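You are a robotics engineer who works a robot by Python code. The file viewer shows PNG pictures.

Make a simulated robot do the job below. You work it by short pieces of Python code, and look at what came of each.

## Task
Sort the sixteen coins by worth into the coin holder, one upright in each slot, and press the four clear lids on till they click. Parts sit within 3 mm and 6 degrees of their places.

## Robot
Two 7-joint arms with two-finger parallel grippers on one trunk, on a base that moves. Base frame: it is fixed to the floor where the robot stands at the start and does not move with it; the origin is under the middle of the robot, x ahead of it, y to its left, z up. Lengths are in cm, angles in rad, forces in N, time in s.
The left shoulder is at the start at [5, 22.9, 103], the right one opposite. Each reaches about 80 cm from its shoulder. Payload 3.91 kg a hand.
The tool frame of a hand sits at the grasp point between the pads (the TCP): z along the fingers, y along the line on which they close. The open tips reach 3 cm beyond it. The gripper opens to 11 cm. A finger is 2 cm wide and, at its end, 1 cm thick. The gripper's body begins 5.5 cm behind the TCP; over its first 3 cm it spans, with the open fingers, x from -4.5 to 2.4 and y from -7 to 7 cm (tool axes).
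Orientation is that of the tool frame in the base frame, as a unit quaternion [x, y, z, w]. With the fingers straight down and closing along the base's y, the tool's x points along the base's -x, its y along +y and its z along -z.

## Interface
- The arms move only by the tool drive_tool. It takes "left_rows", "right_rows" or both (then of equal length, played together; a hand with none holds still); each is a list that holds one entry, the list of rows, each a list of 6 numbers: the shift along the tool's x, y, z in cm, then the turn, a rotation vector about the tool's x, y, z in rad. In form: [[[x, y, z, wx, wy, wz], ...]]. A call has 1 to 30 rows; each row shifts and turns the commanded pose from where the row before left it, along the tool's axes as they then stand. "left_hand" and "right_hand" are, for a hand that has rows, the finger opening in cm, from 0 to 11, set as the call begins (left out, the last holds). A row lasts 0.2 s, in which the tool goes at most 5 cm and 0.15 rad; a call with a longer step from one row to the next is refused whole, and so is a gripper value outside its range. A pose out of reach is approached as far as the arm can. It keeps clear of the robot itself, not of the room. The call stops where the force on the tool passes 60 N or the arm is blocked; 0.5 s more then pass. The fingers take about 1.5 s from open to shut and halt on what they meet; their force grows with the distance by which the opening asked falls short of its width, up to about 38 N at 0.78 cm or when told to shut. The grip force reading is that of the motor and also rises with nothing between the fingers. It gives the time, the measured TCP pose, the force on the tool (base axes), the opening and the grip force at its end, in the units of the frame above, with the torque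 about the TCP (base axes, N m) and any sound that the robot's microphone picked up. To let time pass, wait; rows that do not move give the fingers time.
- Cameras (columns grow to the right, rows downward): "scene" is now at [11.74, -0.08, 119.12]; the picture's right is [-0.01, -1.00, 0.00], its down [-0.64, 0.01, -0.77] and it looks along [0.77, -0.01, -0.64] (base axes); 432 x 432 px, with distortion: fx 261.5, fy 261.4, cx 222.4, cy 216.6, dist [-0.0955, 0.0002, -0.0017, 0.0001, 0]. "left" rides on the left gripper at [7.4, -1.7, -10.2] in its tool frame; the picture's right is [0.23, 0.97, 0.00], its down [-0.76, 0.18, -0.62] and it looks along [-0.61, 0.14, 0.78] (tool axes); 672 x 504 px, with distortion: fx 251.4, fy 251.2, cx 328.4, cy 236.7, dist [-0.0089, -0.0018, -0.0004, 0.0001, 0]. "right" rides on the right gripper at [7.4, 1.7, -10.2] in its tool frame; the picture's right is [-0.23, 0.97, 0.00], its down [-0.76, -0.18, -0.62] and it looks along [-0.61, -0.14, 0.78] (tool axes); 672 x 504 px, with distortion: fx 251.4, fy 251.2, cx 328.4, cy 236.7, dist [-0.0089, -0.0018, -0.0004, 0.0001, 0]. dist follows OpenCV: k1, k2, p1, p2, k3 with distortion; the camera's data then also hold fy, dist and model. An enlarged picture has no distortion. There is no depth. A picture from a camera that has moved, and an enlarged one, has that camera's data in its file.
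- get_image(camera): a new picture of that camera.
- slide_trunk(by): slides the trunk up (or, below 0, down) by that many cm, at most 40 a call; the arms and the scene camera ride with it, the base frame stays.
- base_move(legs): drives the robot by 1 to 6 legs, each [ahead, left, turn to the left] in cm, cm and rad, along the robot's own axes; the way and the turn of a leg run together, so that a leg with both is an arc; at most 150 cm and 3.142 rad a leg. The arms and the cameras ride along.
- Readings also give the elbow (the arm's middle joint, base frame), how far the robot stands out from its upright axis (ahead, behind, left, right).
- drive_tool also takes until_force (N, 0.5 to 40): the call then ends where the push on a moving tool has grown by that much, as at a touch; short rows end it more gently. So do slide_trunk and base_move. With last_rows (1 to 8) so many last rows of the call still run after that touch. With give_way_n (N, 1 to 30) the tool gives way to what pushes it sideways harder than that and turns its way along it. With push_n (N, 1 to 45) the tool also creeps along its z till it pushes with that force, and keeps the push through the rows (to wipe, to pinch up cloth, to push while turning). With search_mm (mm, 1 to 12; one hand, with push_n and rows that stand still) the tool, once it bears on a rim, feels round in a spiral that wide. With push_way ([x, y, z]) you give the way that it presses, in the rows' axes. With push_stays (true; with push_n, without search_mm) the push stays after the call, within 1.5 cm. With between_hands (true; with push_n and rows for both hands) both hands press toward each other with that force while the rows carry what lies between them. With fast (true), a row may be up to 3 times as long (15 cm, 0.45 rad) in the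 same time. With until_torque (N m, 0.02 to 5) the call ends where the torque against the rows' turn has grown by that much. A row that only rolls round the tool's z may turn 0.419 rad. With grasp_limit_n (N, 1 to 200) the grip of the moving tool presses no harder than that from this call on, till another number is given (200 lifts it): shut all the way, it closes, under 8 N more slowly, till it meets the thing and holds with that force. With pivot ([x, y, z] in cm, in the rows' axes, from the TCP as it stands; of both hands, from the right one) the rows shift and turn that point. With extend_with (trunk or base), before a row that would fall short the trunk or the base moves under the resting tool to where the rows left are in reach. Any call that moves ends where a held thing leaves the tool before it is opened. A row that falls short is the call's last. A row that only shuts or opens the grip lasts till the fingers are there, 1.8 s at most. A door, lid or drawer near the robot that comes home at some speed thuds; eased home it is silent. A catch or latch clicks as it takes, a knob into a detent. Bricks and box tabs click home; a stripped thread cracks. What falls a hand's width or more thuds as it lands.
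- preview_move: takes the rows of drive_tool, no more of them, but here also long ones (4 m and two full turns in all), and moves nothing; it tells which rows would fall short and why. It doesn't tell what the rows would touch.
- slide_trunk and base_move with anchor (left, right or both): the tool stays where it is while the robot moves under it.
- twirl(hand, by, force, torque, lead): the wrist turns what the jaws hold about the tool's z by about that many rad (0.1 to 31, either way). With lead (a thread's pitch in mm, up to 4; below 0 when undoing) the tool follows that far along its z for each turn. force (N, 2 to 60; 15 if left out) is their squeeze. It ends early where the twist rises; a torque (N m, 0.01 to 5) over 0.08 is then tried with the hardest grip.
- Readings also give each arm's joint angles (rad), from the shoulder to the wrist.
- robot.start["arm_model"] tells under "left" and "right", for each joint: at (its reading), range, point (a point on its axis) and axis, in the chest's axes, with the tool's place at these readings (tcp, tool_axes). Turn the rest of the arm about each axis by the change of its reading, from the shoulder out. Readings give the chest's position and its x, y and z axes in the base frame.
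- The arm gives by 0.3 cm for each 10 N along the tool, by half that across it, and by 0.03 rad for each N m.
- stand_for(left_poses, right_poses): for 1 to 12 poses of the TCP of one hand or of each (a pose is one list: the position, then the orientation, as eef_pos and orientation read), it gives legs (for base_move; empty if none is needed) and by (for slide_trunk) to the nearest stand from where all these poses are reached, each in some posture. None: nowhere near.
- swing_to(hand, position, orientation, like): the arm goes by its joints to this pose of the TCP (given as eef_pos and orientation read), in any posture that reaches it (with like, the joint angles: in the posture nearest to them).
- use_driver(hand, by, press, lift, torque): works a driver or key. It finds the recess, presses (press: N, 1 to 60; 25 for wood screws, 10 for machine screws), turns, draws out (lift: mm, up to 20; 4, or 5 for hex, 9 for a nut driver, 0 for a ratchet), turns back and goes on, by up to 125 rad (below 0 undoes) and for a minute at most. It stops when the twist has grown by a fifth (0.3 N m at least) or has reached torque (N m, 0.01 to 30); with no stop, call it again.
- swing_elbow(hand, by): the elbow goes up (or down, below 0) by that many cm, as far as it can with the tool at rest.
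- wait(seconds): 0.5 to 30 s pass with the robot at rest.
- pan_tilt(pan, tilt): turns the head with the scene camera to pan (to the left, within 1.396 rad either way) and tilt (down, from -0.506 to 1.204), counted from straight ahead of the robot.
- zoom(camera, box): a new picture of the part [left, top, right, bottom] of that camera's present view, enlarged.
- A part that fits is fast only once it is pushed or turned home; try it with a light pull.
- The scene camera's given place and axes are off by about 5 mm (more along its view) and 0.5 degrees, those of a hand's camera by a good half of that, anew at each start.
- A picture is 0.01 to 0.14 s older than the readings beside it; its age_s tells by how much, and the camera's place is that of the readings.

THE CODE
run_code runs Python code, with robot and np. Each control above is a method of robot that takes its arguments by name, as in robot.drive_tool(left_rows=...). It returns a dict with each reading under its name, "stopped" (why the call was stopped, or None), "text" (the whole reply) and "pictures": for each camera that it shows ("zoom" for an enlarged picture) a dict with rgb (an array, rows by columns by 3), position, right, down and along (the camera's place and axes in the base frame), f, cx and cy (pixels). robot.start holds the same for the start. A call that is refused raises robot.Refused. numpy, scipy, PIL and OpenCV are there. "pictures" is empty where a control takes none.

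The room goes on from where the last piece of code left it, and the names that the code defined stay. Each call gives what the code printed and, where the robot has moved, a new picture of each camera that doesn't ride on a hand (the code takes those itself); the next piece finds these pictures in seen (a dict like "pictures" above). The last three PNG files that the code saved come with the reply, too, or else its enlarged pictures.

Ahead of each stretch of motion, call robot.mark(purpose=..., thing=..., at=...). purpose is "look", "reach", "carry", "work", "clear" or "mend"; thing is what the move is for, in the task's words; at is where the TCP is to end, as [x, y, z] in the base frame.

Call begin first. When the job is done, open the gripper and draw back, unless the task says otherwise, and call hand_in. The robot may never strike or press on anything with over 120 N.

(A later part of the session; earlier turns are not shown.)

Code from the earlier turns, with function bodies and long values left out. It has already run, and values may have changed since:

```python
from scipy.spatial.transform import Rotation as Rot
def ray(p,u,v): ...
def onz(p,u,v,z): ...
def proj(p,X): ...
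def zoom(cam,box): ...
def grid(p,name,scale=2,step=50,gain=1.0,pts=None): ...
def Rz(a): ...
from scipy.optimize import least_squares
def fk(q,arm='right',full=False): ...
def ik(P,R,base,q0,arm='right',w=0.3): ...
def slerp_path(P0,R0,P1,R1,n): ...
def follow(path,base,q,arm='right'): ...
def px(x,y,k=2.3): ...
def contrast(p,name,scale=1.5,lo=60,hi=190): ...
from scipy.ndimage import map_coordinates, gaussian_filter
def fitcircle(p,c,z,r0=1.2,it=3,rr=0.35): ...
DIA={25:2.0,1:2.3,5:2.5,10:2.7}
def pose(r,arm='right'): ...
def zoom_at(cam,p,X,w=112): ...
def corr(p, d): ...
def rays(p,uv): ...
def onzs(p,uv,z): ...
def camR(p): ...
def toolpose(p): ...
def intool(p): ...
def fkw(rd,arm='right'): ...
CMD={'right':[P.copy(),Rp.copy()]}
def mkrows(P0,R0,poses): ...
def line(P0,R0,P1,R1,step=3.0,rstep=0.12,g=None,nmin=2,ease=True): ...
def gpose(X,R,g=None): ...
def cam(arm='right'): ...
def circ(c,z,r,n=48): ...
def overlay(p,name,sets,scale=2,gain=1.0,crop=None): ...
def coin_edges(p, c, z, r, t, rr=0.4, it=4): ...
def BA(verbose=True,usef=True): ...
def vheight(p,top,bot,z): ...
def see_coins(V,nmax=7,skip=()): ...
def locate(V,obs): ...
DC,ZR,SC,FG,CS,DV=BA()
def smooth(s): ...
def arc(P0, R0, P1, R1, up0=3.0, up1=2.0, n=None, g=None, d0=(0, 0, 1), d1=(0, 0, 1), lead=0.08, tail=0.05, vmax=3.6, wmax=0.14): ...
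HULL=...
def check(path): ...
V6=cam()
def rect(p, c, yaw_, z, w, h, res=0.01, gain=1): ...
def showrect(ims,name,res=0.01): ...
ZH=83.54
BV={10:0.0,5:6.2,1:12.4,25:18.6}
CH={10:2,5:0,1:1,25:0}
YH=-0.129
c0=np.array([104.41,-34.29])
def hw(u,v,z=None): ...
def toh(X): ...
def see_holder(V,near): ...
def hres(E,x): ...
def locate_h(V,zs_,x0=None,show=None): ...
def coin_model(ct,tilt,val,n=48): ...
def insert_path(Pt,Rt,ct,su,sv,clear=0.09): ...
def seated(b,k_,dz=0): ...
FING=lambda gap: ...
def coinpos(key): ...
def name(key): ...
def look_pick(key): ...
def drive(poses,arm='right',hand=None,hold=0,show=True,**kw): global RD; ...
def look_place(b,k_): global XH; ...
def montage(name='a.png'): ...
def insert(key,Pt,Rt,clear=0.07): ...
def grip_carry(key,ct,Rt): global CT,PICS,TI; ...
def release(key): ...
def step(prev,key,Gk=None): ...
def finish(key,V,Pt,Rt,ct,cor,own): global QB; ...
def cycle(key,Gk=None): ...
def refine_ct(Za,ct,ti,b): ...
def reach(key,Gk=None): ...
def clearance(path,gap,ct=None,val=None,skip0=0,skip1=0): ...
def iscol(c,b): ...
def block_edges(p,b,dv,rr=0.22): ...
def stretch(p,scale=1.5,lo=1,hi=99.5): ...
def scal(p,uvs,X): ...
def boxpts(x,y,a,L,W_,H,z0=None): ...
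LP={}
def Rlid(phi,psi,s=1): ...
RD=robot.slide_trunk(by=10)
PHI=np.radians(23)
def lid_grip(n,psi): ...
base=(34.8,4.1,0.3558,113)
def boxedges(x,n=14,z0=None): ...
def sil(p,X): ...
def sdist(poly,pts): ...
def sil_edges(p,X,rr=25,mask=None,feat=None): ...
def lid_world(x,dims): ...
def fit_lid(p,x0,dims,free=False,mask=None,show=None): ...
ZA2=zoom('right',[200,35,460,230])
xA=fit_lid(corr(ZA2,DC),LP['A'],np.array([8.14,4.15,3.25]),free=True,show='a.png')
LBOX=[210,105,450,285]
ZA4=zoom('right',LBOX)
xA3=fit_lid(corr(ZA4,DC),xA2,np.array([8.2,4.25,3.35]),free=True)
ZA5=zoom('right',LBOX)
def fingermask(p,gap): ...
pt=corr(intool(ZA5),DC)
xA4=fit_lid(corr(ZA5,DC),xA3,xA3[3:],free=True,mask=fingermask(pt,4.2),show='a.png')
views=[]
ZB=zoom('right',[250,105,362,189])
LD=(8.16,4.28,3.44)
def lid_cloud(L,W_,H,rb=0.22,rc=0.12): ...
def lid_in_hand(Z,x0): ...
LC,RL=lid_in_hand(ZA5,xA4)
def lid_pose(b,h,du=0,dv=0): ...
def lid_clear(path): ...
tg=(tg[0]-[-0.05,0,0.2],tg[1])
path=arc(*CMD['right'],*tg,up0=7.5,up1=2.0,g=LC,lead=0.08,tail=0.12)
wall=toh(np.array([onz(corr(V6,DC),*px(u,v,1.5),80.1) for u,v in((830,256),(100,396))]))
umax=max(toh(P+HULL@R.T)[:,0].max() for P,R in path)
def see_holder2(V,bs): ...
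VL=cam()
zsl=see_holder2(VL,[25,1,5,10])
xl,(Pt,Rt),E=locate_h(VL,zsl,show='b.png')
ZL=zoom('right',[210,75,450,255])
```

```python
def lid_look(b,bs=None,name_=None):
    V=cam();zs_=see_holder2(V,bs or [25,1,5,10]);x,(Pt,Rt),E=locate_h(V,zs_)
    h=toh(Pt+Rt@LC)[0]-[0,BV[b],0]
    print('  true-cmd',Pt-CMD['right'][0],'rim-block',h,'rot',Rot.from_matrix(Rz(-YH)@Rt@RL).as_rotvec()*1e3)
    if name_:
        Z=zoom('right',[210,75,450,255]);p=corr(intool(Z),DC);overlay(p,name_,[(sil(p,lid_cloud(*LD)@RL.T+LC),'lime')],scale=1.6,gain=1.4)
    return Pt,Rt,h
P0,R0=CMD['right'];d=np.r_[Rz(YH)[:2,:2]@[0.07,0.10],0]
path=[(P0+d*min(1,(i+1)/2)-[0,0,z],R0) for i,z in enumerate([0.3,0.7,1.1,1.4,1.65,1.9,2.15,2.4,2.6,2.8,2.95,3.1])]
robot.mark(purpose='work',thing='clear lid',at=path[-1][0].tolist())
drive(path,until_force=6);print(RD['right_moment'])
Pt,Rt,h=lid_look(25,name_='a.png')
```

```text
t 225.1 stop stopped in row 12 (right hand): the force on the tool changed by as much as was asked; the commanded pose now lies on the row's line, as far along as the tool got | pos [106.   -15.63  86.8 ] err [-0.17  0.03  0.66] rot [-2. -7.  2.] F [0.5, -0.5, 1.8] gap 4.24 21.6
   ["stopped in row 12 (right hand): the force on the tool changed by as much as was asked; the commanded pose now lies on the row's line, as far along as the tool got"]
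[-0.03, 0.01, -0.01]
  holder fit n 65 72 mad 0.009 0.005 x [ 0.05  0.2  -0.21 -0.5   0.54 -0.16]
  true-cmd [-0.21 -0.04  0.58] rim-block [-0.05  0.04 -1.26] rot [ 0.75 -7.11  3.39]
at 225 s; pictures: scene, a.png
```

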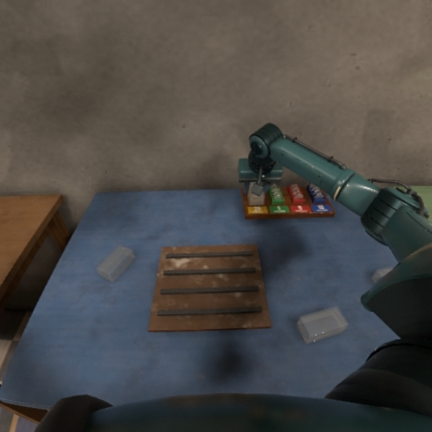

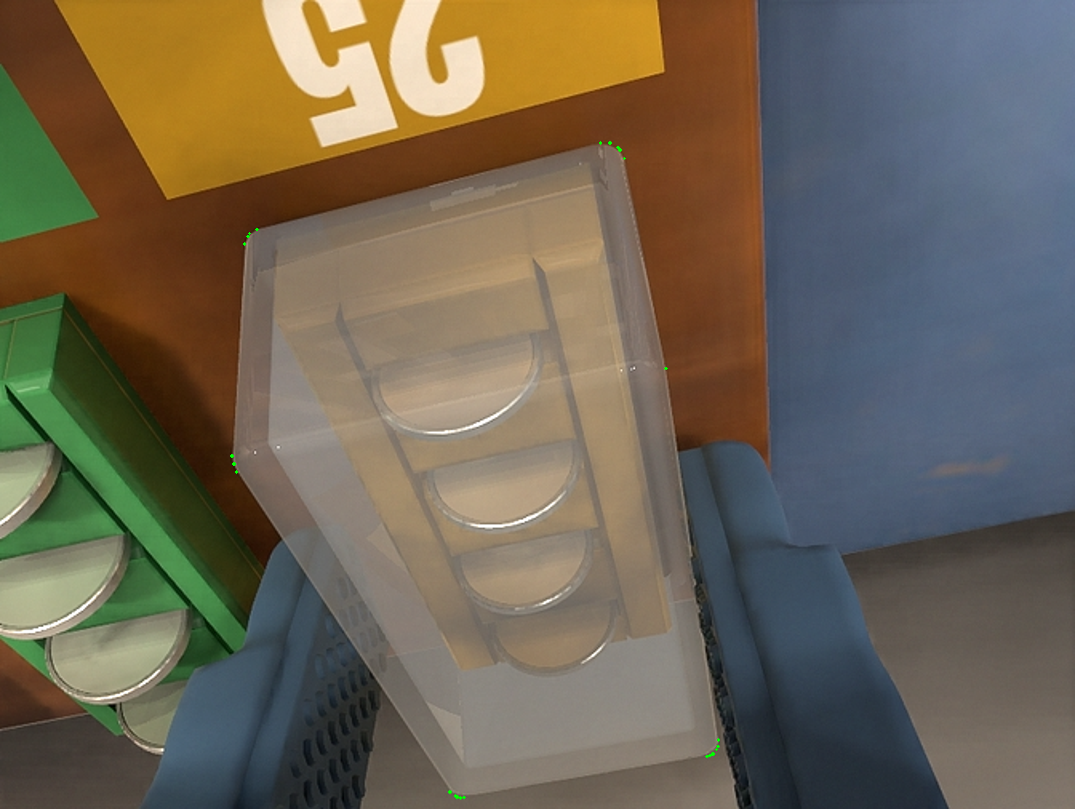

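```python
def resync(Pt,bz=0.16):
    CMD['right'][0][2]=Pt[2]-bz
resync(Pt)
P0,R0=CMD['right']
path=[(P0-[0,0,z],R0) for z in np.arange(0.15,1.21,0.15)]
robot.mark(purpose='work',thing='clear lid',at=(P0-[0,0,0.25]).tolist())
drive(path,until_force=22);print(RD['right_moment'],[k for k in RD.keys() if not k.startswith(('left','right'))])
Pt,Rt,h=lid_look(25,name_='a.png')
```

```text
t 226.9 stop None | pos [105.96 -15.69  86.63] err [-0.21 -0.03  1.27] rot [ -1. -11.   6.] F [-1.3, 0.1, 16.0] gap 4.24 22.5
   ['heard: snap']
[-0.14, 0.19, 0.01] ['stopped', 'text', 't', 'trunk travel left (down, up)', 'robot x, y, heading', 'stands out', 'chest position', 'chest axes', 'head pan, tilt', 'heard', 'pictures']
  holder fit n 59 71 mad 0.003 0.005 x [ 0.05 -0.35 -1.04  0.28 -0.28  0.23]
  true-cmd [-0.26 -0.06  1.25] rim-block [-0.08  0.02 -1.37] rot [  1.03 -10.38   5.14]
at 227 s; pictures: scene, a.png
```

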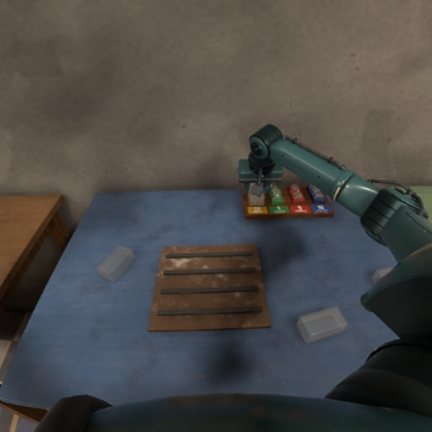

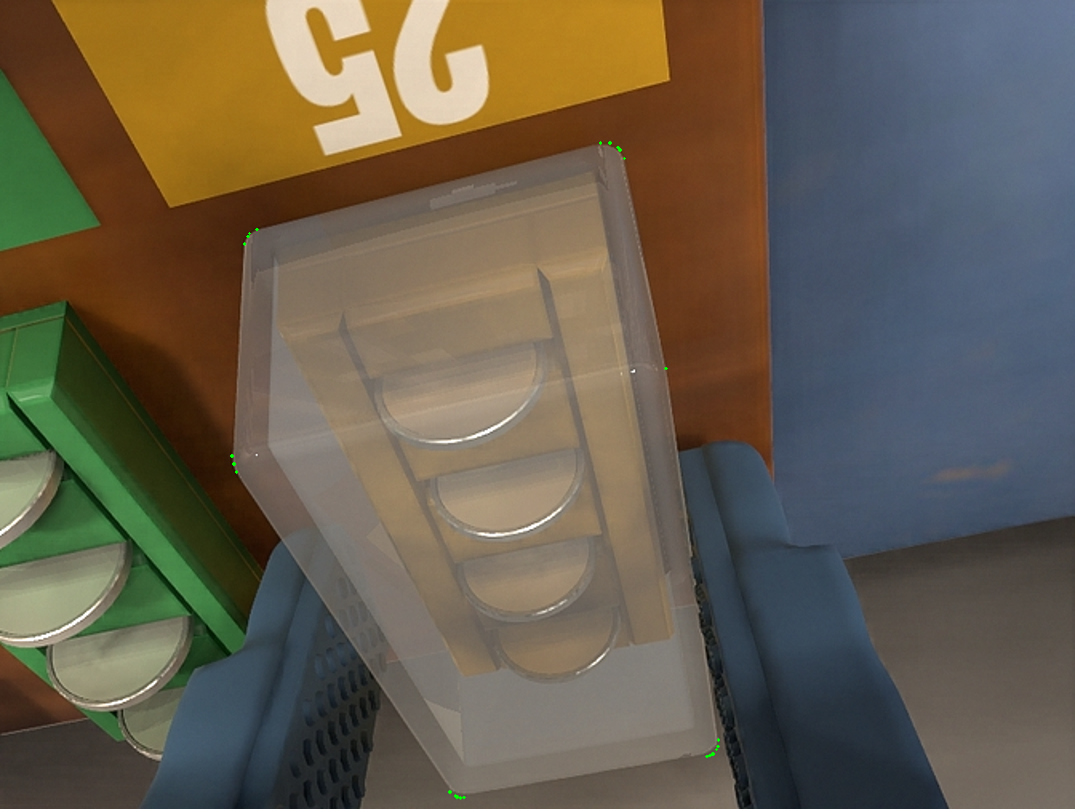

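```python
P0,R0=CMD['right'];up=1.09+0.22
robot.mark(purpose='work',thing='clear lid',at=(P0+[0,0,up]).tolist())
drive([(P0+[0,0,up*a],R0) for a in(0.4,0.75,0.92,1)],hold=3)
Pt,Rt,h=lid_look(25)
```

```text
t 228.4 stop None | pos [105.96 -15.69  86.63] err [-0.21 -0.03 -0.04] rot [ -1. -11.   6.] F [0.8, 3.4, -3.7] gap 4.24 21.3
  holder fit n 64 73 mad 0.005 0.006 x [ 0.14 -0.48 -0.89 -0.56 -0.2   0.69]
  true-cmd [-0.25 -0.07 -0.07] rim-block [-0.07  0.02 -1.38] rot [ 1.15 -9.78  5.8 ]
at 228 s; pictures: scene, 712_zoom.png, 713_zoom.png, 714_zoom.png
```

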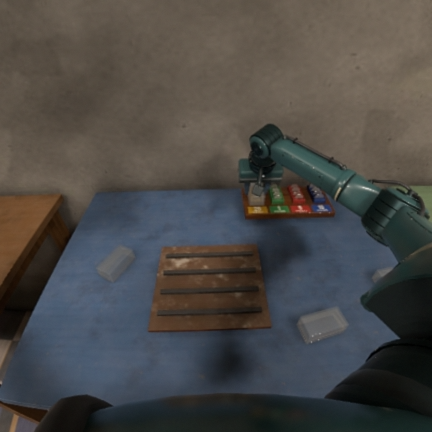

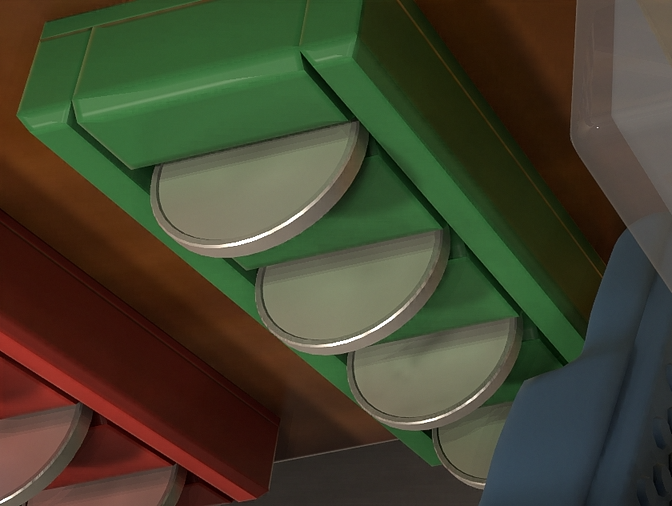

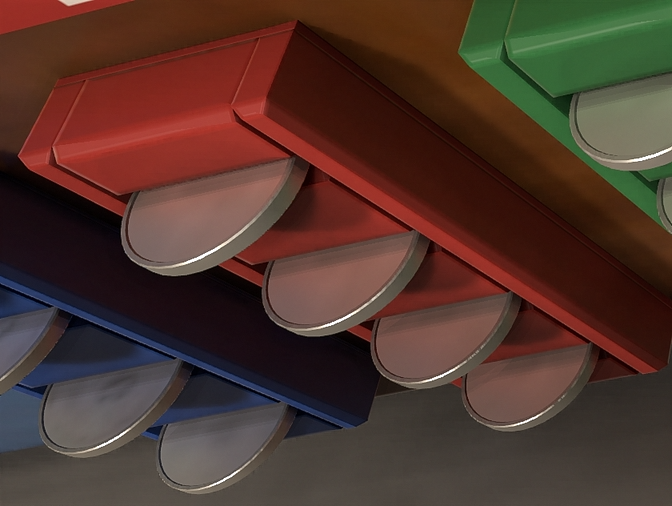

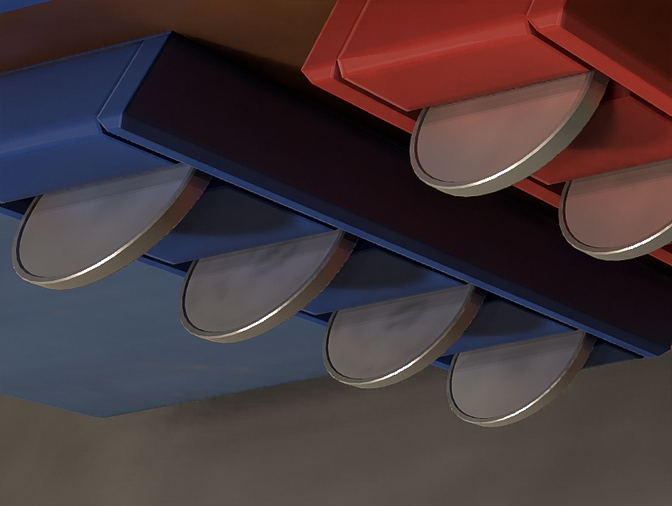

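```python
p=corr(intool(ZL),DC)
for uv in ((1047,683),(985,680),(948,570),(850,568)):
    o,r_=ray(p,*px(*uv,2));print(uv,o+r_*(0.97-o[0])/r_[0])
V=cam();x,_,_=locate_h(V,see_holder2(V,[1,5,10]));ZLab=corr(zoom('right',[0,0,400,300]),DC+x)
showrect([rect(ZLab,hw(-6,12),YH,ZH-1.4,20,6,res=0.015,gain=1.3)],'a.png',res=0.015)
GL=np.array([0,0,2.25])
def lid_grip(n,psi): return gpose(np.r_[LP[n][:2],80.08+3.44-0.95],Rlid(PHI,psi,-1),GL)
tg=lid_grip('B',LP['B'][2]-np.pi);tg=(tg[0]+[0,0,3.8],tg[1])
path=arc(*CMD['right'],*tg,up0=4.5,up1=2.0,g=GL,lead=0.12,tail=0.08)
print(len(path),check(path),np.array([P+R@GL for P,R in path]))
print(robot.preview_move(right_rows=[mkrows(*CMD['right'],path)])['text'])
q,me,mm,tot=follow(path,base,np.array(RD['right_joint angles']));print(q,me,mm)
print([ (Rz(0.3558)@p_+[34.8,4.1,113]).round(0) for p_ in fk(q,full=True)[2][3:]])
```

```text
(1047, 683) [0.97 3.62 0.07]
(985, 680) [0.97 3.14 0.31]
(948, 570) [0.97 3.17 2.47]
(850, 568) [0.97 2.25 2.96]
  holder fit n 65 71 mad 0.007 0.006 x [ 0.14 -0.48 -0.89 -0.66 -0.22  0.78]
15 (15, np.float64(91.8)) [[106.95 -15.6   85.65]
 [106.19 -14.1   87.2 ]
 [104.64 -11.04  88.29]
 [103.09  -7.97  88.83]
 [101.45  -4.72  89.15]
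 [ 99.87  -1.61  89.3 ]
 [ 98.29   1.51  89.35]
 [ 96.69   4.68  89.32]
 [ 95.03   7.96  89.2 ]
 [ 93.45  11.09  89.01]
 [ 91.86  14.22  88.73]
 [ 90.28  17.35  88.32]
 [ 88.72  20.43  87.68]
 [ 87.93  22.    86.97]
 [ 87.78  22.3   86.37]]
every row is in reach
[ 1.55 -0.04 -1.8   1.07  1.31 -1.56  2.08] 0.0020068613916553227 0.3662092021759386
[array([ 75.,  -2., 112.]), array([ 78.,   7., 110.]), array([ 81.,  27., 106.]), array([ 83.,  26., 101.])]
at 228 s; pictures: scene, a.png
```

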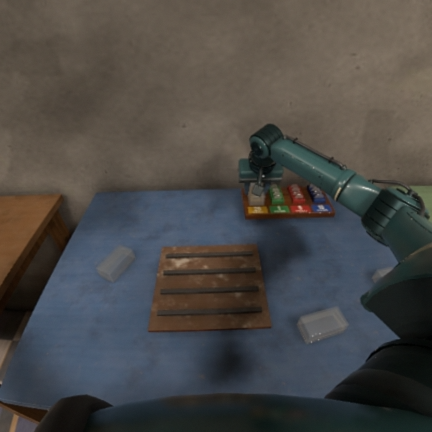

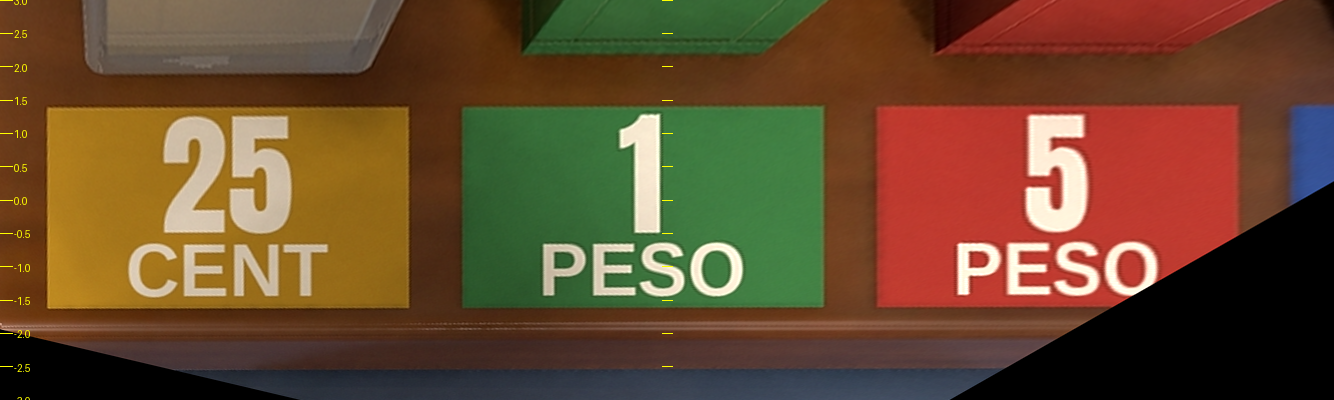

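```python
def label_edges(p,b,dv,rr=0.25):
    pc=corr(p,DC+dv);im=gaussian_filter(np.asarray(p['rgb']).astype(float),(1,1,0));H,W=im.shape[:2];S=[];out=[]
    for v in np.linspace(-2.4,2.4,9): S+=[(-4.6,v,0,1),(-7.6,v,0,-1)]
    for u in np.linspace(-7.3,-4.9,6): S+=[(u,2.7,1,1),(u,-2.7,1,-1)]
    ts=np.linspace(-rr,rr,89)
    for u,v,ax,s in S:
        d=np.zeros(2);d[ax]=s
        X=np.c_[c0+(np.array([u,v+BV[b]])+ts[:,None]*d)@Rz(YH)[:2,:2].T,np.full(len(ts),ZH-1.36)]
        uv=proj(pc,X)
        if uv.min()<1 or uv[:,0].max()>W-2 or uv[:,1].max()>H-2: continue
        g=map_coordinates(im[...,CH[b]],[uv[:,1],uv[:,0]],order=1);dg=-np.gradient(g);m=int(np.argmax(dg))
        if 4<m<84 and g[max(m-12,0)]-g[min(m+12,88)]>12: out.append((uv[m],ax,(u,v+BV[b])[ax]))
    return out
def locate_all(V,bs):
    Vc=corr(V,DC);zs_=see_holder2(V,bs);zl_=[]
    for b in BV:
        uv=proj(Vc,np.array([hw(u,BV[b]+v,ZH-1.36) for u in(-7.9,-4.3) for v in(-3,3)]))
        lo=np.maximum(uv.min(0),0);hi=np.minimum(uv.max(0),[672,300])
        if (hi-lo).min()<25: continue
        w=max(112,hi[0]-lo[0],(hi[1]-lo[1])*4/3);c=(lo+hi)/2
        l=np.clip(c[0]-w/2,0,672-w);t=np.clip(c[1]-w*3/8,0,504-w*.75);zl_.append((b,zoom('right',[l,t,l+w,t+w*.75])))
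    x=np.zeros(6)
    for rr in (0.26,0.16,0.14):
        E=[]
        for lst,fn,z in((zs_,block_edges,ZH),(zl_,label_edges,ZH-1.36)):
            for b,p in lst:
                o=fn(p,b,x,rr)
                if o: E.append((p,np.array([a[0] for a in o]),np.array([a[1] for a in o]),np.array([a[2] for a in o]),z))
        def rs(x): return [toh(onzs(corr(p,DC+x),uv,z))[np.arange(len(ax)),ax]-val for p,uv,ax,val,z in E]
        def f(x):
            r_=np.concatenate(rs(x));r_=0.015*np.sign(r_)*np.sqrt(np.log1p((r_/0.015)**2))
            return np.r_[x[:3]/0.08,x[3:]/0.0012,r_/0.03]
        x=least_squares(f,x,x_scale=[.1,.1,.1,.001,.001,.001]).x
    print('  fit',[(len(r_),float(np.median(abs(r_)).round(3))) for r_ in rs(x)],x*[10,10,10,1e3,1e3,1e3])
    return x,toolpose(corr(V,x))
for bs in ([1,5,10],[]):
    x,(Pt,Rt)=locate_all(V,bs);print(toh(Pt+Rt@LC))
robot.mark(purpose='clear',thing='clear lid',at=CMD['right'][0].tolist())
drive([],hand=5.4,hold=1)
robot.mark(purpose='reach',thing='clear lid',at=(tg[0]-[0,0,3.8]).tolist())
Pl,Rl=pose(RD,'left');n=len(path)
lpath=[(Pl+np.array([-6,9,0])*smooth(min(1,(i+1)/9)),Rl) for i in range(n)]
lrows=mkrows(Pl,Rl,lpath)
print(robot.preview_move(right_rows=[mkrows(*CMD['right'],path)],left_rows=[lrows])['text'])
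drive(path,hand=6.2,left_rows=[lrows]);print(RD['left_eef_pos'],RD['right_joint angles'])
ZT=80.08
def hover_fit(n):
    Z=zoom('right',[200,35,460,230]);x=fit_lid(corr(Z,DC),LP[n],np.array(LD),show='a.png');LP[n][:3]=x[:3];return x
xB=hover_fit('B')
```

```text
fit [(55, 0.007), (57, 0.006), (29, 0.01), (5, 0.0), (22, 0.0), (30, 0.003), (30, 0.006)] [ 0.31 -0.47 -0.6  -0.65 -1.62  0.94]
[[-0.05 18.61 -1.39]]
  fit [(5, 0.007), (22, 0.003), (30, 0.003), (30, 0.003)] [ 0.31 -0.34 -0.6   0.08 -1.26  1.06]
[[-0.05 18.62 -1.39]]
t 230.0 stop None | pos [105.97 -15.69  86.64] err [-0.2  -0.03 -0.03] rot [-1. -3. -2.] F [0.4, 0.3, -0.1] gap 5.43 0.0
every row is in reach
t 233.5 stop None | pos [86.94 22.76 88.53] err [-0.11 -0.03  0.09] rot [ 4. -4. -1.] F [0.1, 0.5, -0.5] gap 6.23 0.1
[66.87, 45.42, 114.09] [1.108, -0.11, -1.016, 1.072, 0.452, -1.922, 1.791]
  lid [87.764, 22.639, 2.547, 8.16, 4.277, 3.439] n 101 mad 0.76
at 233 s; pictures: scene, a.png
```

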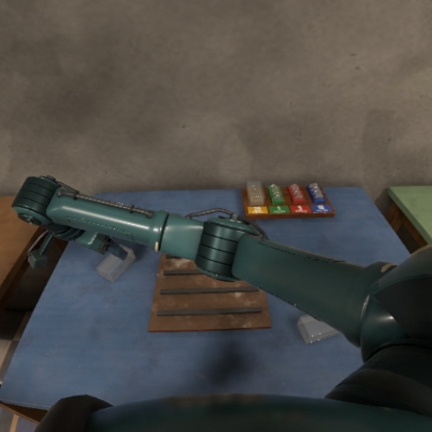

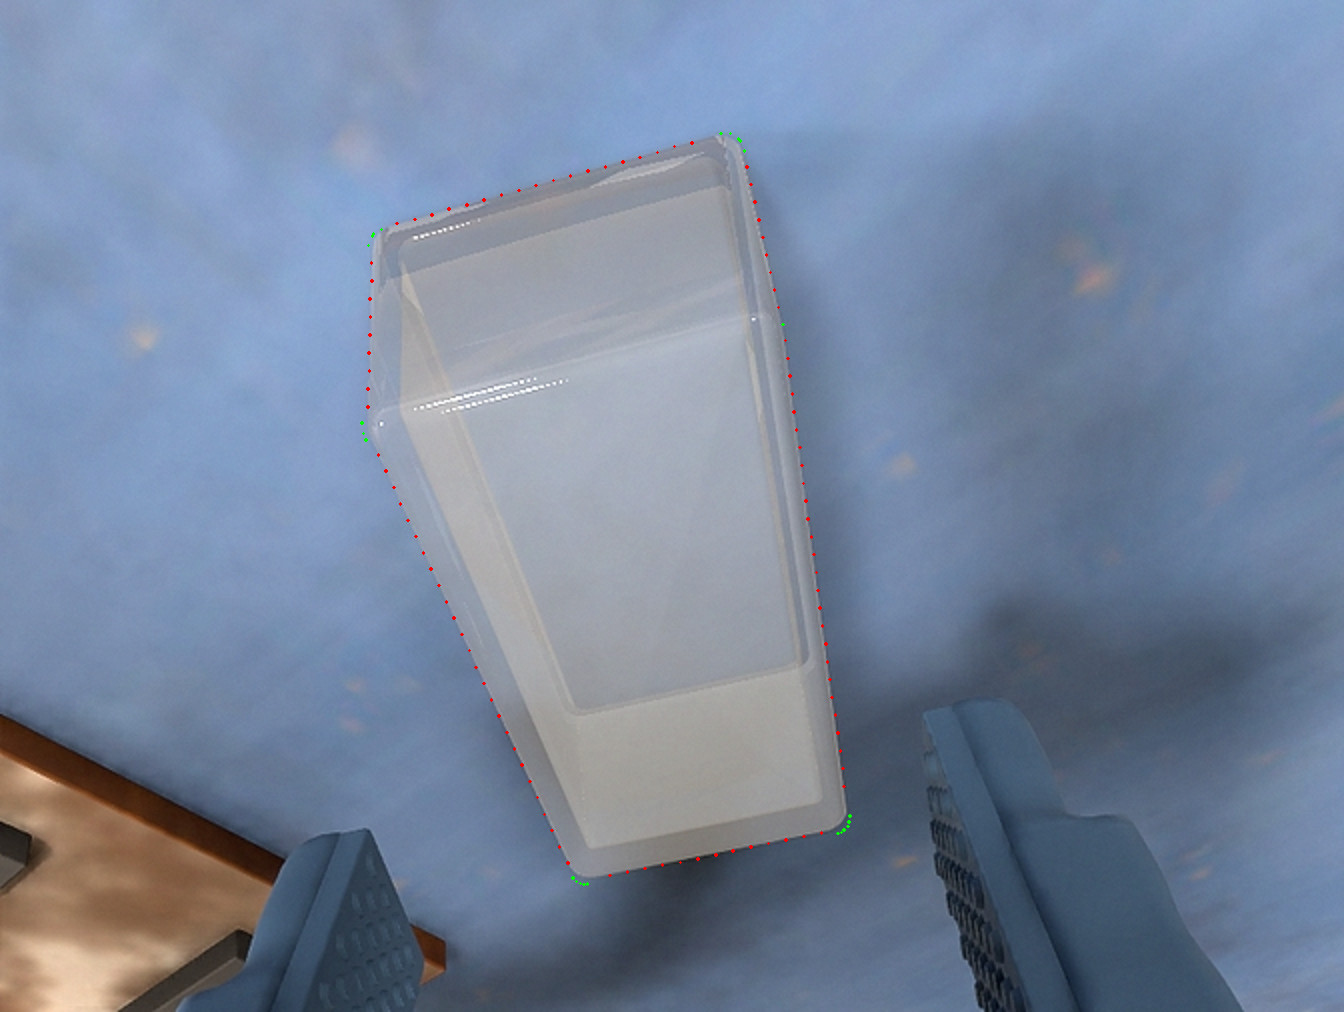

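```python
def fit_lid_z(Z,x0,m=None,sz=0.15):
    p=corr(Z,DC);q=np.r_[x0[:3],80.08]
    cl=lambda q:lid_cloud(*LD)@Rz(q[2]).T+[q[0],q[1],q[3]]
    for rr in (28,12,7):
        pts=sil_edges(p,cl(q),rr,m)
        def f(q):
            r_=sdist(sil(p,cl(q)),pts);return np.r_[np.sign(r_)*np.sqrt(np.log1p((r_/(rr/8))**2)),(q[3]-80.08)/sz]
        q=least_squares(f,q,x_scale=[.1,.1,.01,.1]).x
    print('  lid',q.round(3).tolist(),'mad %.2f'%np.median(abs(sdist(sil(p,cl(q)),pts))),len(pts))
    return q
Z=zoom('right',[200,35,460,230]);qB=fit_lid_z(Z,xB);fit_lid(corr(Z,DC),xB,np.array(LD),free=True)
Pt,Rt=toolpose(Z);print(Pt-CMD['right'][0],np.array(RD['right_eef_pos'])-CMD['right'][0])
```

```text
lid [87.821, 22.595, 2.544, 79.944] mad 0.03 101
  lid [87.728, 22.679, 2.544, 8.053, 4.22, 3.45] n 100 mad 0.06
[-0.1   0.08  0.16] [-0.11 -0.03  0.09]
at 233 s; pictures: 739_zoom.png
```

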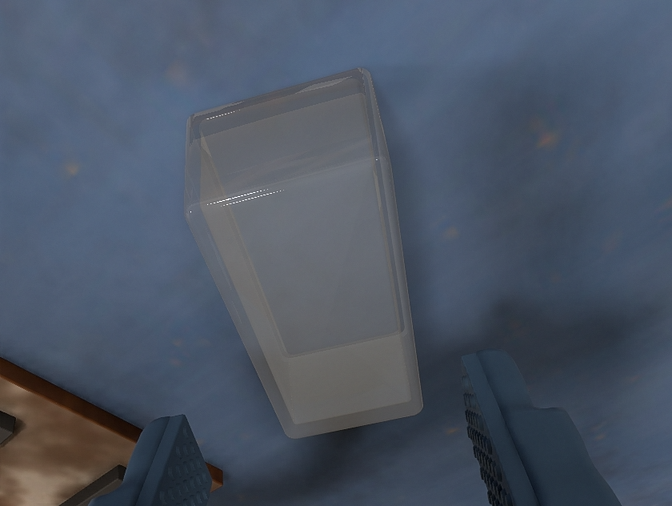

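```python
LIDDED=[25]
def lid_clear(path):
    P0,R0=CMD['right'];worst=99
    C=np.array([[sx*4.1*a,sy*2.15*b_,0] for sx in(-1,1) for sy in(-1,1) for a in(0,.25,.5,.75,1) for b_ in(0,.5,1)])@RL.T+LC
    C=np.r_[C,FING(4.3),HULL]
    for P1,R1 in path:
        for P,R in slerp_path(P0,R0,P1,R1,4):
            h=toh(P+C@R.T)
            for b in BV:
                top,mu,mv=(2.05,4.5,2.55) if b in LIDDED else (DIA[b]/2,3.2,DIA[b]/2+0.3)
                m=(abs(h[:,0])<mu)&(abs(h[:,1]-BV[b])<mv)
                if m.any(): worst=min(worst,h[m,2].min()-top)
        P0,R0=P1,R1
    return round(worst,2)
def take_lid(n,q,psi):
    global LC,RL
    LP[n][:3]=q[:3];tg=lid_grip(n,psi)
    robot.mark(purpose='reach',thing='clear lid',at=tg[0].tolist())
    drive(line(*CMD['right'],tg[0]-[-0.05,0.05,0.25],tg[1],step=1.5,g=GL));assert RD['stopped'] is None
    drive([],hand=0,hold=1,grasp_limit_n=25);assert 4.1<RD['right_finger_gap']<4.35
    Z=zoom('right',LBOX);LC,RL=lid_in_hand(Z,q)
    p=corr(intool(Z),DC);overlay(p,'a.png',[(sil(p,lid_cloud(*LD)@RL.T+LC),'lime')],scale=1.5,gain=1.5)
take_lid('B',qB,qB[2]-np.pi)
LBIAS=np.array([-0.18,-0.05,0.16])
def lid_path(b,up0=7.5,up1=3.5,h=1.75):
    tg=lid_pose(b,h);tg=(tg[0]-LBIAS,tg[1])
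    path=arc(*CMD['right'],*tg,up0=up0,up1=up1,g=LC,lead=0.08,tail=0.14)
    print(len(path),'clear',lid_clear([(P+LBIAS,R) for P,R in path]),robot.preview_move(right_rows=[mkrows(*CMD['right'],path)])['text'])
    return path
path=lid_path(1);print(np.array([P+R@LC for P,R in path]))
```

```text
t 234.8 stop None | pos [87.16 23.2  84.55] err [0.02 0.16 0.16] rot [ 4. -4.  4.] F [0.5, 0.2, 0.2] gap 6.23 0.0
t 236.1 stop None | pos [87.12 23.11 84.61] err [-0.02  0.07  0.22] rot [ 4. -4.  4.] F [0.1, -0.3, -0.4] gap 4.22 22.9
  lid [87.877, 22.606, 2.547, 80.063] mad 0.08 rim in tool [0.98 0.   4.63] rot vs nominal [-2.27  2.31 -0.44]
18 clear 0.6 every row is in reach
[[ 87.92  22.47  80.79]
 [ 88.22  21.74  82.85]
 [ 89.21  19.35  85.09]
 [ 90.38  16.5   86.42]
 [ 91.59  13.56  87.3 ]
 [ 92.85  10.48  87.95]
 [ 94.17   7.28  88.42]
 [ 95.41   4.27  88.73]
 [ 96.76   0.98  88.94]
 [ 98.04  -2.14  89.04]
 [ 99.3   -5.2   89.05]
 [100.58  -8.32  88.96]
 [101.85 -11.39  88.77]
 [103.15 -14.57  88.43]
 [104.38 -17.56  87.91]
 [105.61 -20.55  86.94]
 [106.13 -21.82  85.78]
 [106.19 -21.94  85.13]]
at 236 s; pictures: scene, a.png
```

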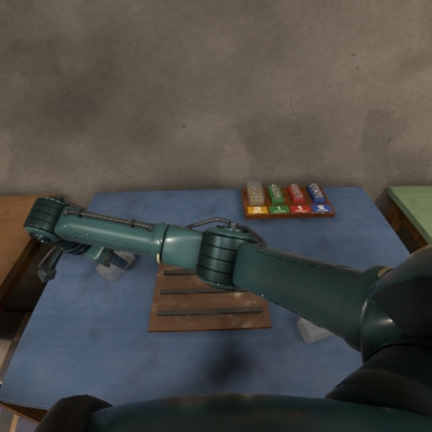

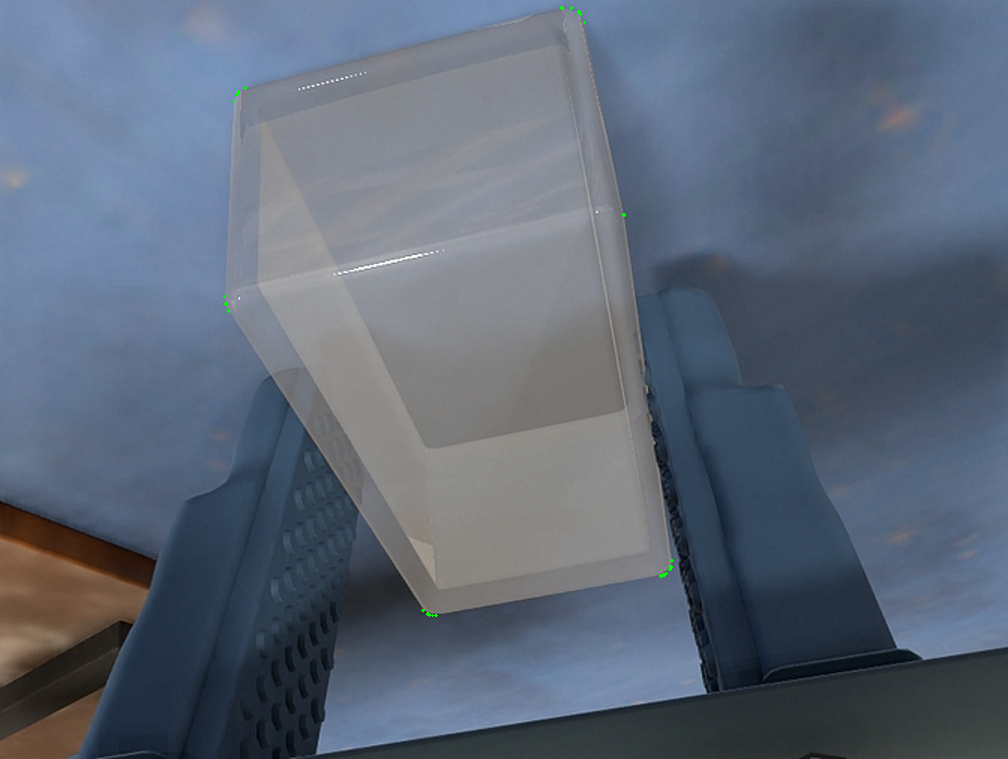

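```python
def lid_look(b,name_=None):
    V=cam();x,(Pt,Rt)=locate_all(V,[k_ for k_ in BV if k_ not in LIDDED and k_!=b])
    h=toh(Pt+Rt@LC)[0]-[0,BV[b],0]
    print('  true-cmd',Pt-CMD['right'][0],'rim-block',h,'rot',Rot.from_matrix(Rz(-YH)@Rt@RL).as_rotvec()*1e3)
    if name_:
        Z=zoom('right',[210,75,450,255]);p=corr(intool(Z),DC);overlay(p,name_,[(sil(p,lid_cloud(*LD)@RL.T+LC),'lime')],scale=1.5,gain=1.4)
    return Pt,Rt,h
def set_lid(b,path):
    robot.mark(purpose='carry',thing='clear lid',at=lid_pose(b,-1.15)[0].tolist())
    drive(path);assert RD['stopped'] is None;print(RD['right_joint angles'])
    Pt,Rt,h=lid_look(b,'a.png');assert abs(h[:2]).max()<0.45
    P0,R0=CMD['right'];e=Pt-P0;pred=0.5*e+0.5*LBIAS
    hp=toh(P0+pred+Rt@LC)[0]-[0,BV[b],0]
    d=np.r_[Rz(YH)[:2,:2]@([-0.03,0.01]-hp[:2]),0];D=hp[2]+1.12;print('  shift',d,D)
    drive([(P0+d*min(1,(i+1)/2)-[0,0,D*s],R0) for i,s in enumerate([0.12,0.28,0.42,0.53,0.63,0.73,0.83,0.92,1.0])],until_force=6)
    return lid_look(b,'b.png')
Pt,Rt,h=set_lid(1,path)
```

```text
t 240.1 stop None | pos [105.15 -22.13  89.87] err [-0.12 -0.29  0.1 ] rot [-4. -4. -5.] F [0.0, -0.5, -0.3] gap 4.22 21.6
[0.981, 1.016, -0.831, 1.309, 0.976, -1.372, 0.656]
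  fit [(48, 0.01), (73, 0.006), (30, 0.006), (29, 0.003), (22, 0.004), (14, 0.005)] [ 0.6  -1.82 -0.53  0.57 -1.01  0.56]
  true-cmd [-0.2  -0.33  0.1 ] rim-block [ 0.04 -0.29  1.69] rot [-1.   -4.7  -4.81]
  shift [-0.04  0.17  0.  ] 2.8430706096465697
t 242.1 stop stopped in row 7 (right hand): the force on the tool changed by as much as was asked; the commanded pose now lies on the row's line, as far along as the tool got | pos [105.21 -21.62  88.2 ] err [-0.02  0.05  1.27] rot [-2. -6. -4.] F [0.7, 1.0, 1.4] gap 4.22 22.1
   ["stopped in row 7 (right hand): the force on the tool changed by as much as was asked; the commanded pose now lies on the row's line, as far along as the tool got"]
  fit [(34, 0.003), (67, 0.006), (27, 0.003), (29, 0.003), (28, 0.003), (17, 0.003)] [ 1.12 -0.   -0.21 -0.55 -0.34  2.06]
  true-cmd [-0.09  0.04  1.26] rim-block [0.04 0.25 0.01] rot [-1.86 -3.86 -6.37]
at 242 s; pictures: scene, a.png, b.png
```

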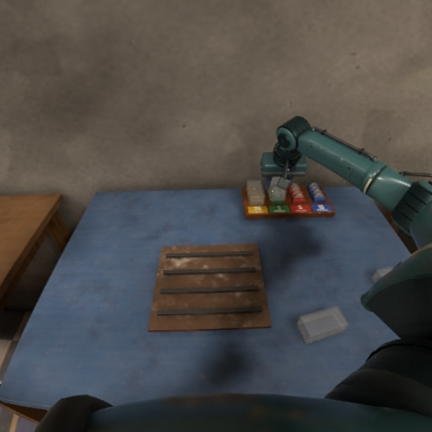

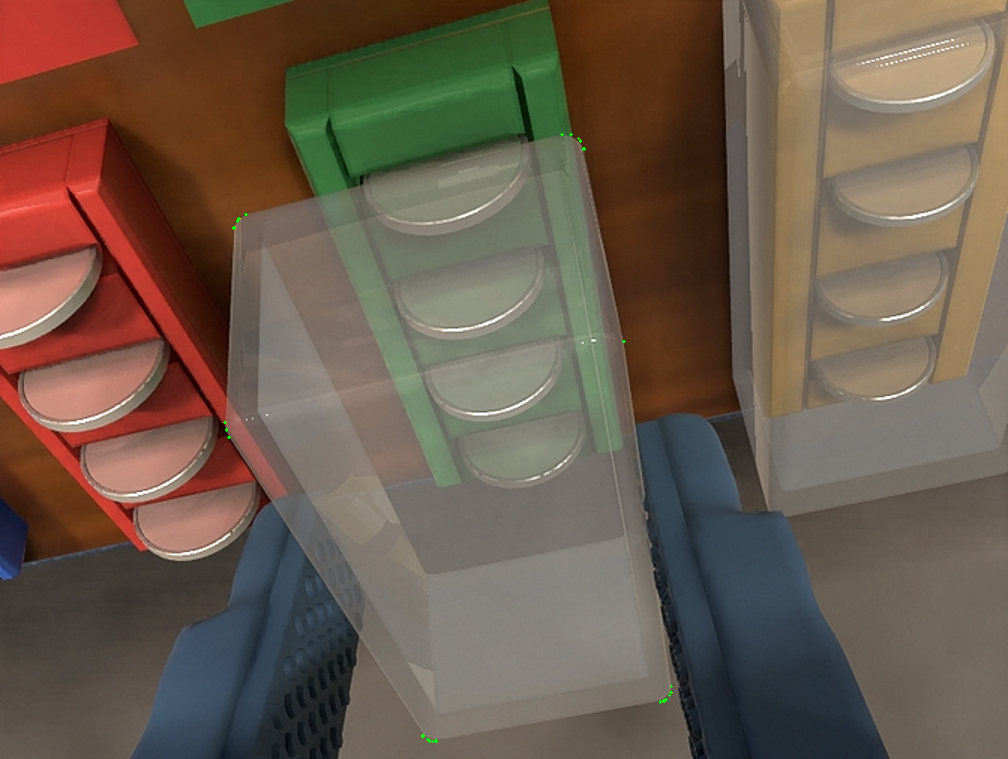

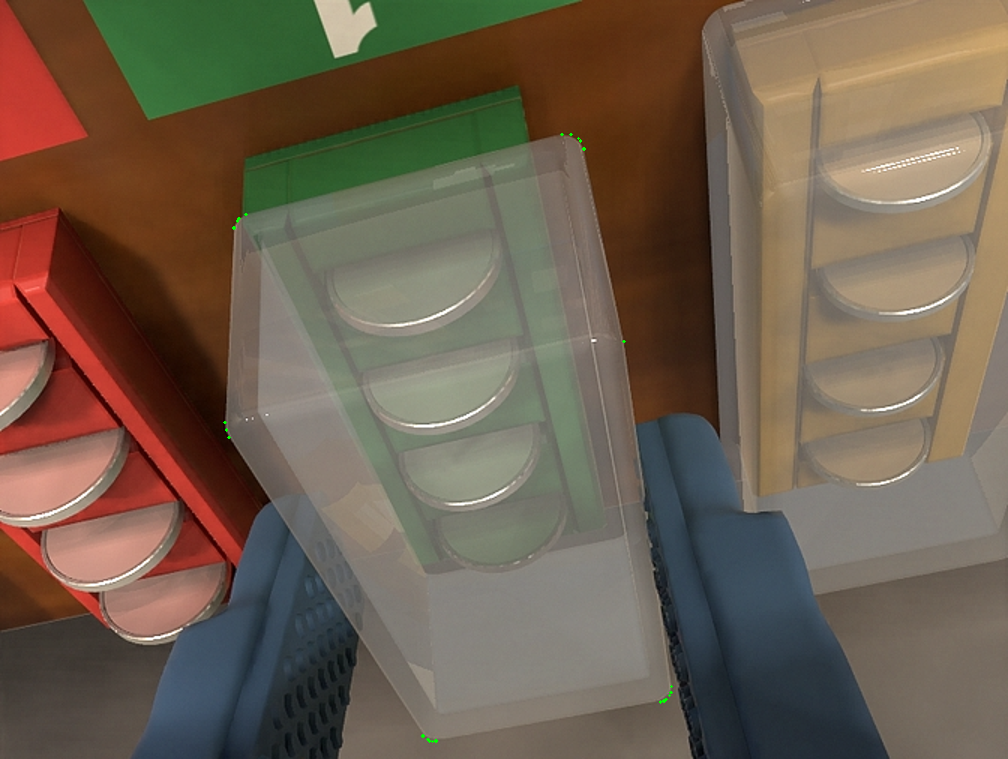

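```python
resync(Pt,0.22)
P0,R0=CMD['right'];d=np.r_[Rz(YH)[:2,:2]@[-0.06,-0.22],0]
robot.mark(purpose='mend',thing='clear lid',at=lid_pose(1,-1.15)[0].tolist())
drive([(P0+d*a+[0,0,z],R0) for a,z in((0.5,0.15),(1,0.15),(1,0.0),(1,-0.2),(1,-0.45),(1,-0.7),(1,-0.9),(1,-1.05))],until_force=6)
Pt,Rt,h=lid_look(1,'b.png')
```

```text
t 244.0 stop None | pos [104.98 -21.9   87.11] err [-0.17 -0.02  0.19] rot [-0. -6. -4.] F [1.0, -0.1, -0.2] gap 4.22 22.5
  fit [(34, 0.006), (52, 0.01), (25, 0.003), (29, 0.003), (30, 0.004), (19, 0.003)] [-0.53 -0.91  0.69  0.01 -1.58  0.9 ]
  true-cmd [-0.17 -0.03  0.21] rim-block [-0.09 -0.03 -1.05] rot [ 1.92 -4.81 -3.01]
at 244 s; pictures: scene, b.png
```

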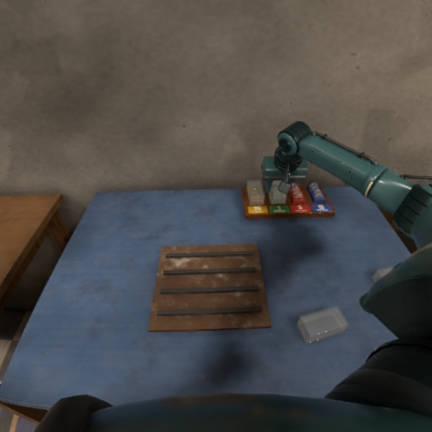

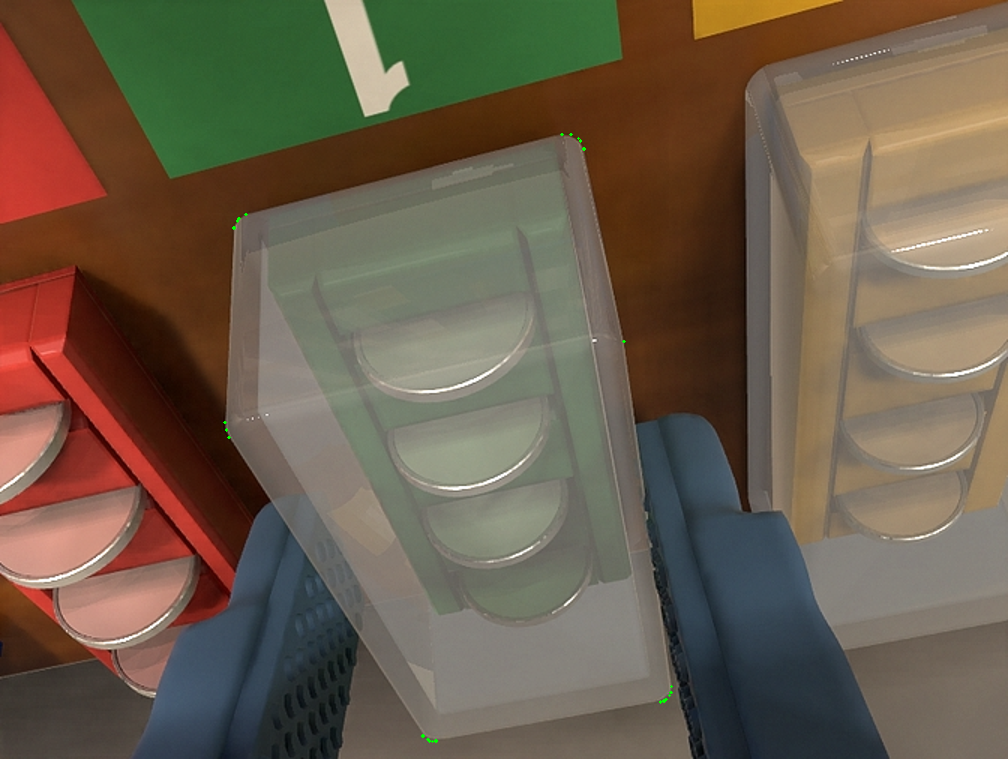

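```python
def press_lid(b,h):
    P0,R0=CMD['right'];D=(h[2]+1.38)+1.1
    robot.mark(purpose='work',thing='clear lid',at=(P0-[0,0,h[2]+1.38]).tolist())
    drive([(P0-[0,0,z],R0) for z in np.linspace(0,D,9)[1:]],until_force=24)
    snap='snap' in str(RD.get('heard'));Pt,Rt,h=lid_look(b)
    assert snap and RD['stopped'] is None and h[2]<-1.3
    up=(Pt-CMD['right'][0])[2]-0.17+0.2;P0,R0=CMD['right']
    drive([(P0+[0,0,up*a],R0) for a in(0.4,0.75,0.92,1)],hold=3)
    Pt,Rt,h=lid_look(b,'b.png');return h
h=press_lid(1,h)
```

```text
t 245.8 stop None | pos [105.15 -21.84  86.85] err [0.   0.04 1.36] rot [  1. -12.  -1.] F [-1.3, -1.8, 16.7] gap 4.22 21.7
   ['heard: snap']
  fit [(30, 0.006), (49, 0.007), (25, 0.003), (29, 0.003), (30, 0.003), (20, 0.003)] [-0.22 -0.38  0.01 -0.06 -1.1   1.13]
  true-cmd [-0.15  0.01  1.3 ] rim-block [-0.05  0.01 -1.38] rot [ 1.98 -9.89 -4.35]
t 247.3 stop None | pos [105.15 -21.84  86.85] err [0.   0.04 0.03] rot [  1. -12.  -1.] F [2.6, 0.4, -3.4] gap 4.22 21.8
  fit [(31, 0.007), (46, 0.007), (25, 0.003), (29, 0.003), (30, 0.003), (20, 0.003)] [-0.25 -0.48  0.06 -0.66 -1.26  1.37]
  true-cmd [-0.14  0.01 -0.03] rim-block [-0.05  0.01 -1.38] rot [ 1.79 -9.17 -4.24]
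at 247 s; pictures: scene, b.png
```

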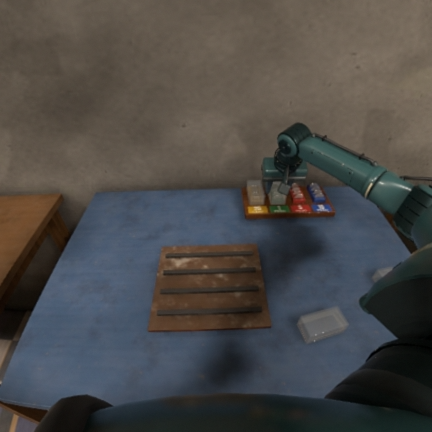

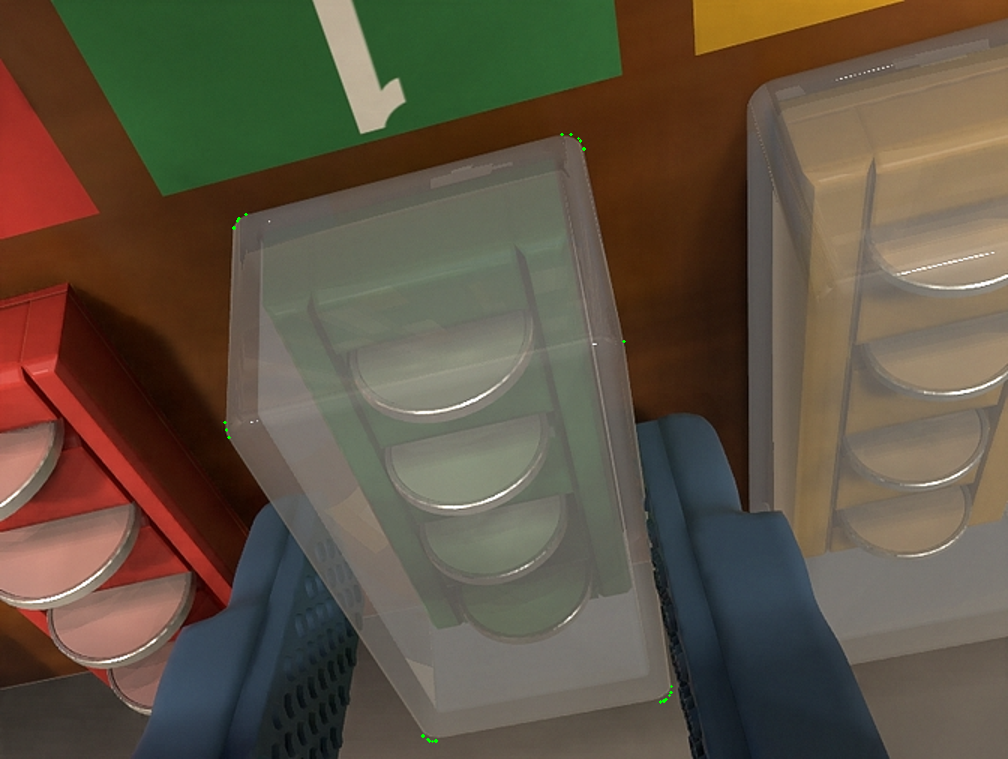

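```python
LIDDED.append(1)
def path_to_lid(n,psi):
    tg=lid_grip(n,psi);tg=(tg[0]+[0,0,3.8],tg[1]);P0,R0=CMD['right']
    pre=[(P0+[0,0,0.7],R0),(P0+[0,0,2.0],R0)]
    path=pre+arc(*pre[-1],*tg,up0=2.5,up1=2.0,g=GL,lead=0.05,tail=0.08)
    print(n,len(path),check(path),robot.preview_move(right_rows=[mkrows(*CMD['right'],path+[(tg[0]-[0,0,4.1],tg[1])])])['text'])
    print(follow(path+[(tg[0]-[0,0,4.1],tg[1])],base,np.array(RD['right_joint angles'])))
    return path
pC=path_to_lid('C',LP['C'][2]+np.pi);pD=path_to_lid('D',LP['D'][2]+np.pi)
```

```text
C 18 (18, np.float64(91.6)) every row is in reach
(array([ 0.75,  1.95, -1.46,  2.44,  1.62, -0.65, -0.96]), np.float64(0.011373879658560137), np.float64(0.012790393631666674), array([0.84, 1.15, 0.78, 1.28, 0.97, 0.66, 1.81]))
D 16 (16, np.float64(91.6)) every row is in reach
(array([ 0.71,  2.23, -1.68,  2.28,  0.89, -0.31,  0.91]), np.float64(0.006518528853293601), np.float64(0.1780685989266808), array([0.95, 1.5 , 0.98, 1.11, 0.84, 1.  , 0.83]))
at 247 s; pictures: scene
```

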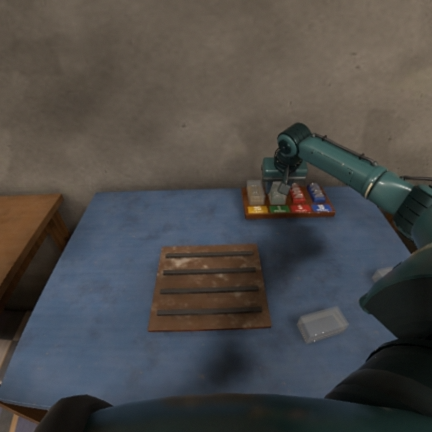

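```python
robot.mark(purpose='clear',thing='clear lid',at=CMD['right'][0].tolist())
drive([],hand=5.4,hold=1)
robot.mark(purpose='reach',thing='clear lid',at=(pC[-1][0]-[0,0,3.8]).tolist())
drive(pC);print(RD['right_joint angles'],RD['right_elbow'])
Z=zoom('right',[200,35,460,230]);qC=fit_lid_z(Z,LP['C']);p=corr(Z,DC)
overlay(p,'a.png',[(sil(p,lid_cloud(*LD)@Rz(qC[2]).T+[qC[0],qC[1],qC[3]]),'lime')],scale=1.5,gain=1.5)
print(toolpose(Z)[0]-CMD['right'][0])
```

```text
t 248.3 stop None | pos [105.17 -21.85  86.86] err [0.02 0.03 0.04] rot [  1. -12.  -1.] F [-0.4, 0.7, -0.2] gap 5.45 0.0
t 252.4 stop None | pos [ 65.38 -19.34  88.47] err [-0.28  0.1   0.03] rot [ 7. -5. -0.] F [0.1, 0.2, 0.1] gap 5.45 0.1
[0.675, 2.098, -1.274, 2.512, 1.833, -0.681, -1.066] [49.36, -44.4, 124.24]
  lid [65.737, -18.741, -1.48, 80.158] mad 0.03 101
[-0.2   0.01  0.2 ]
at 252 s; pictures: scene, a.png
```

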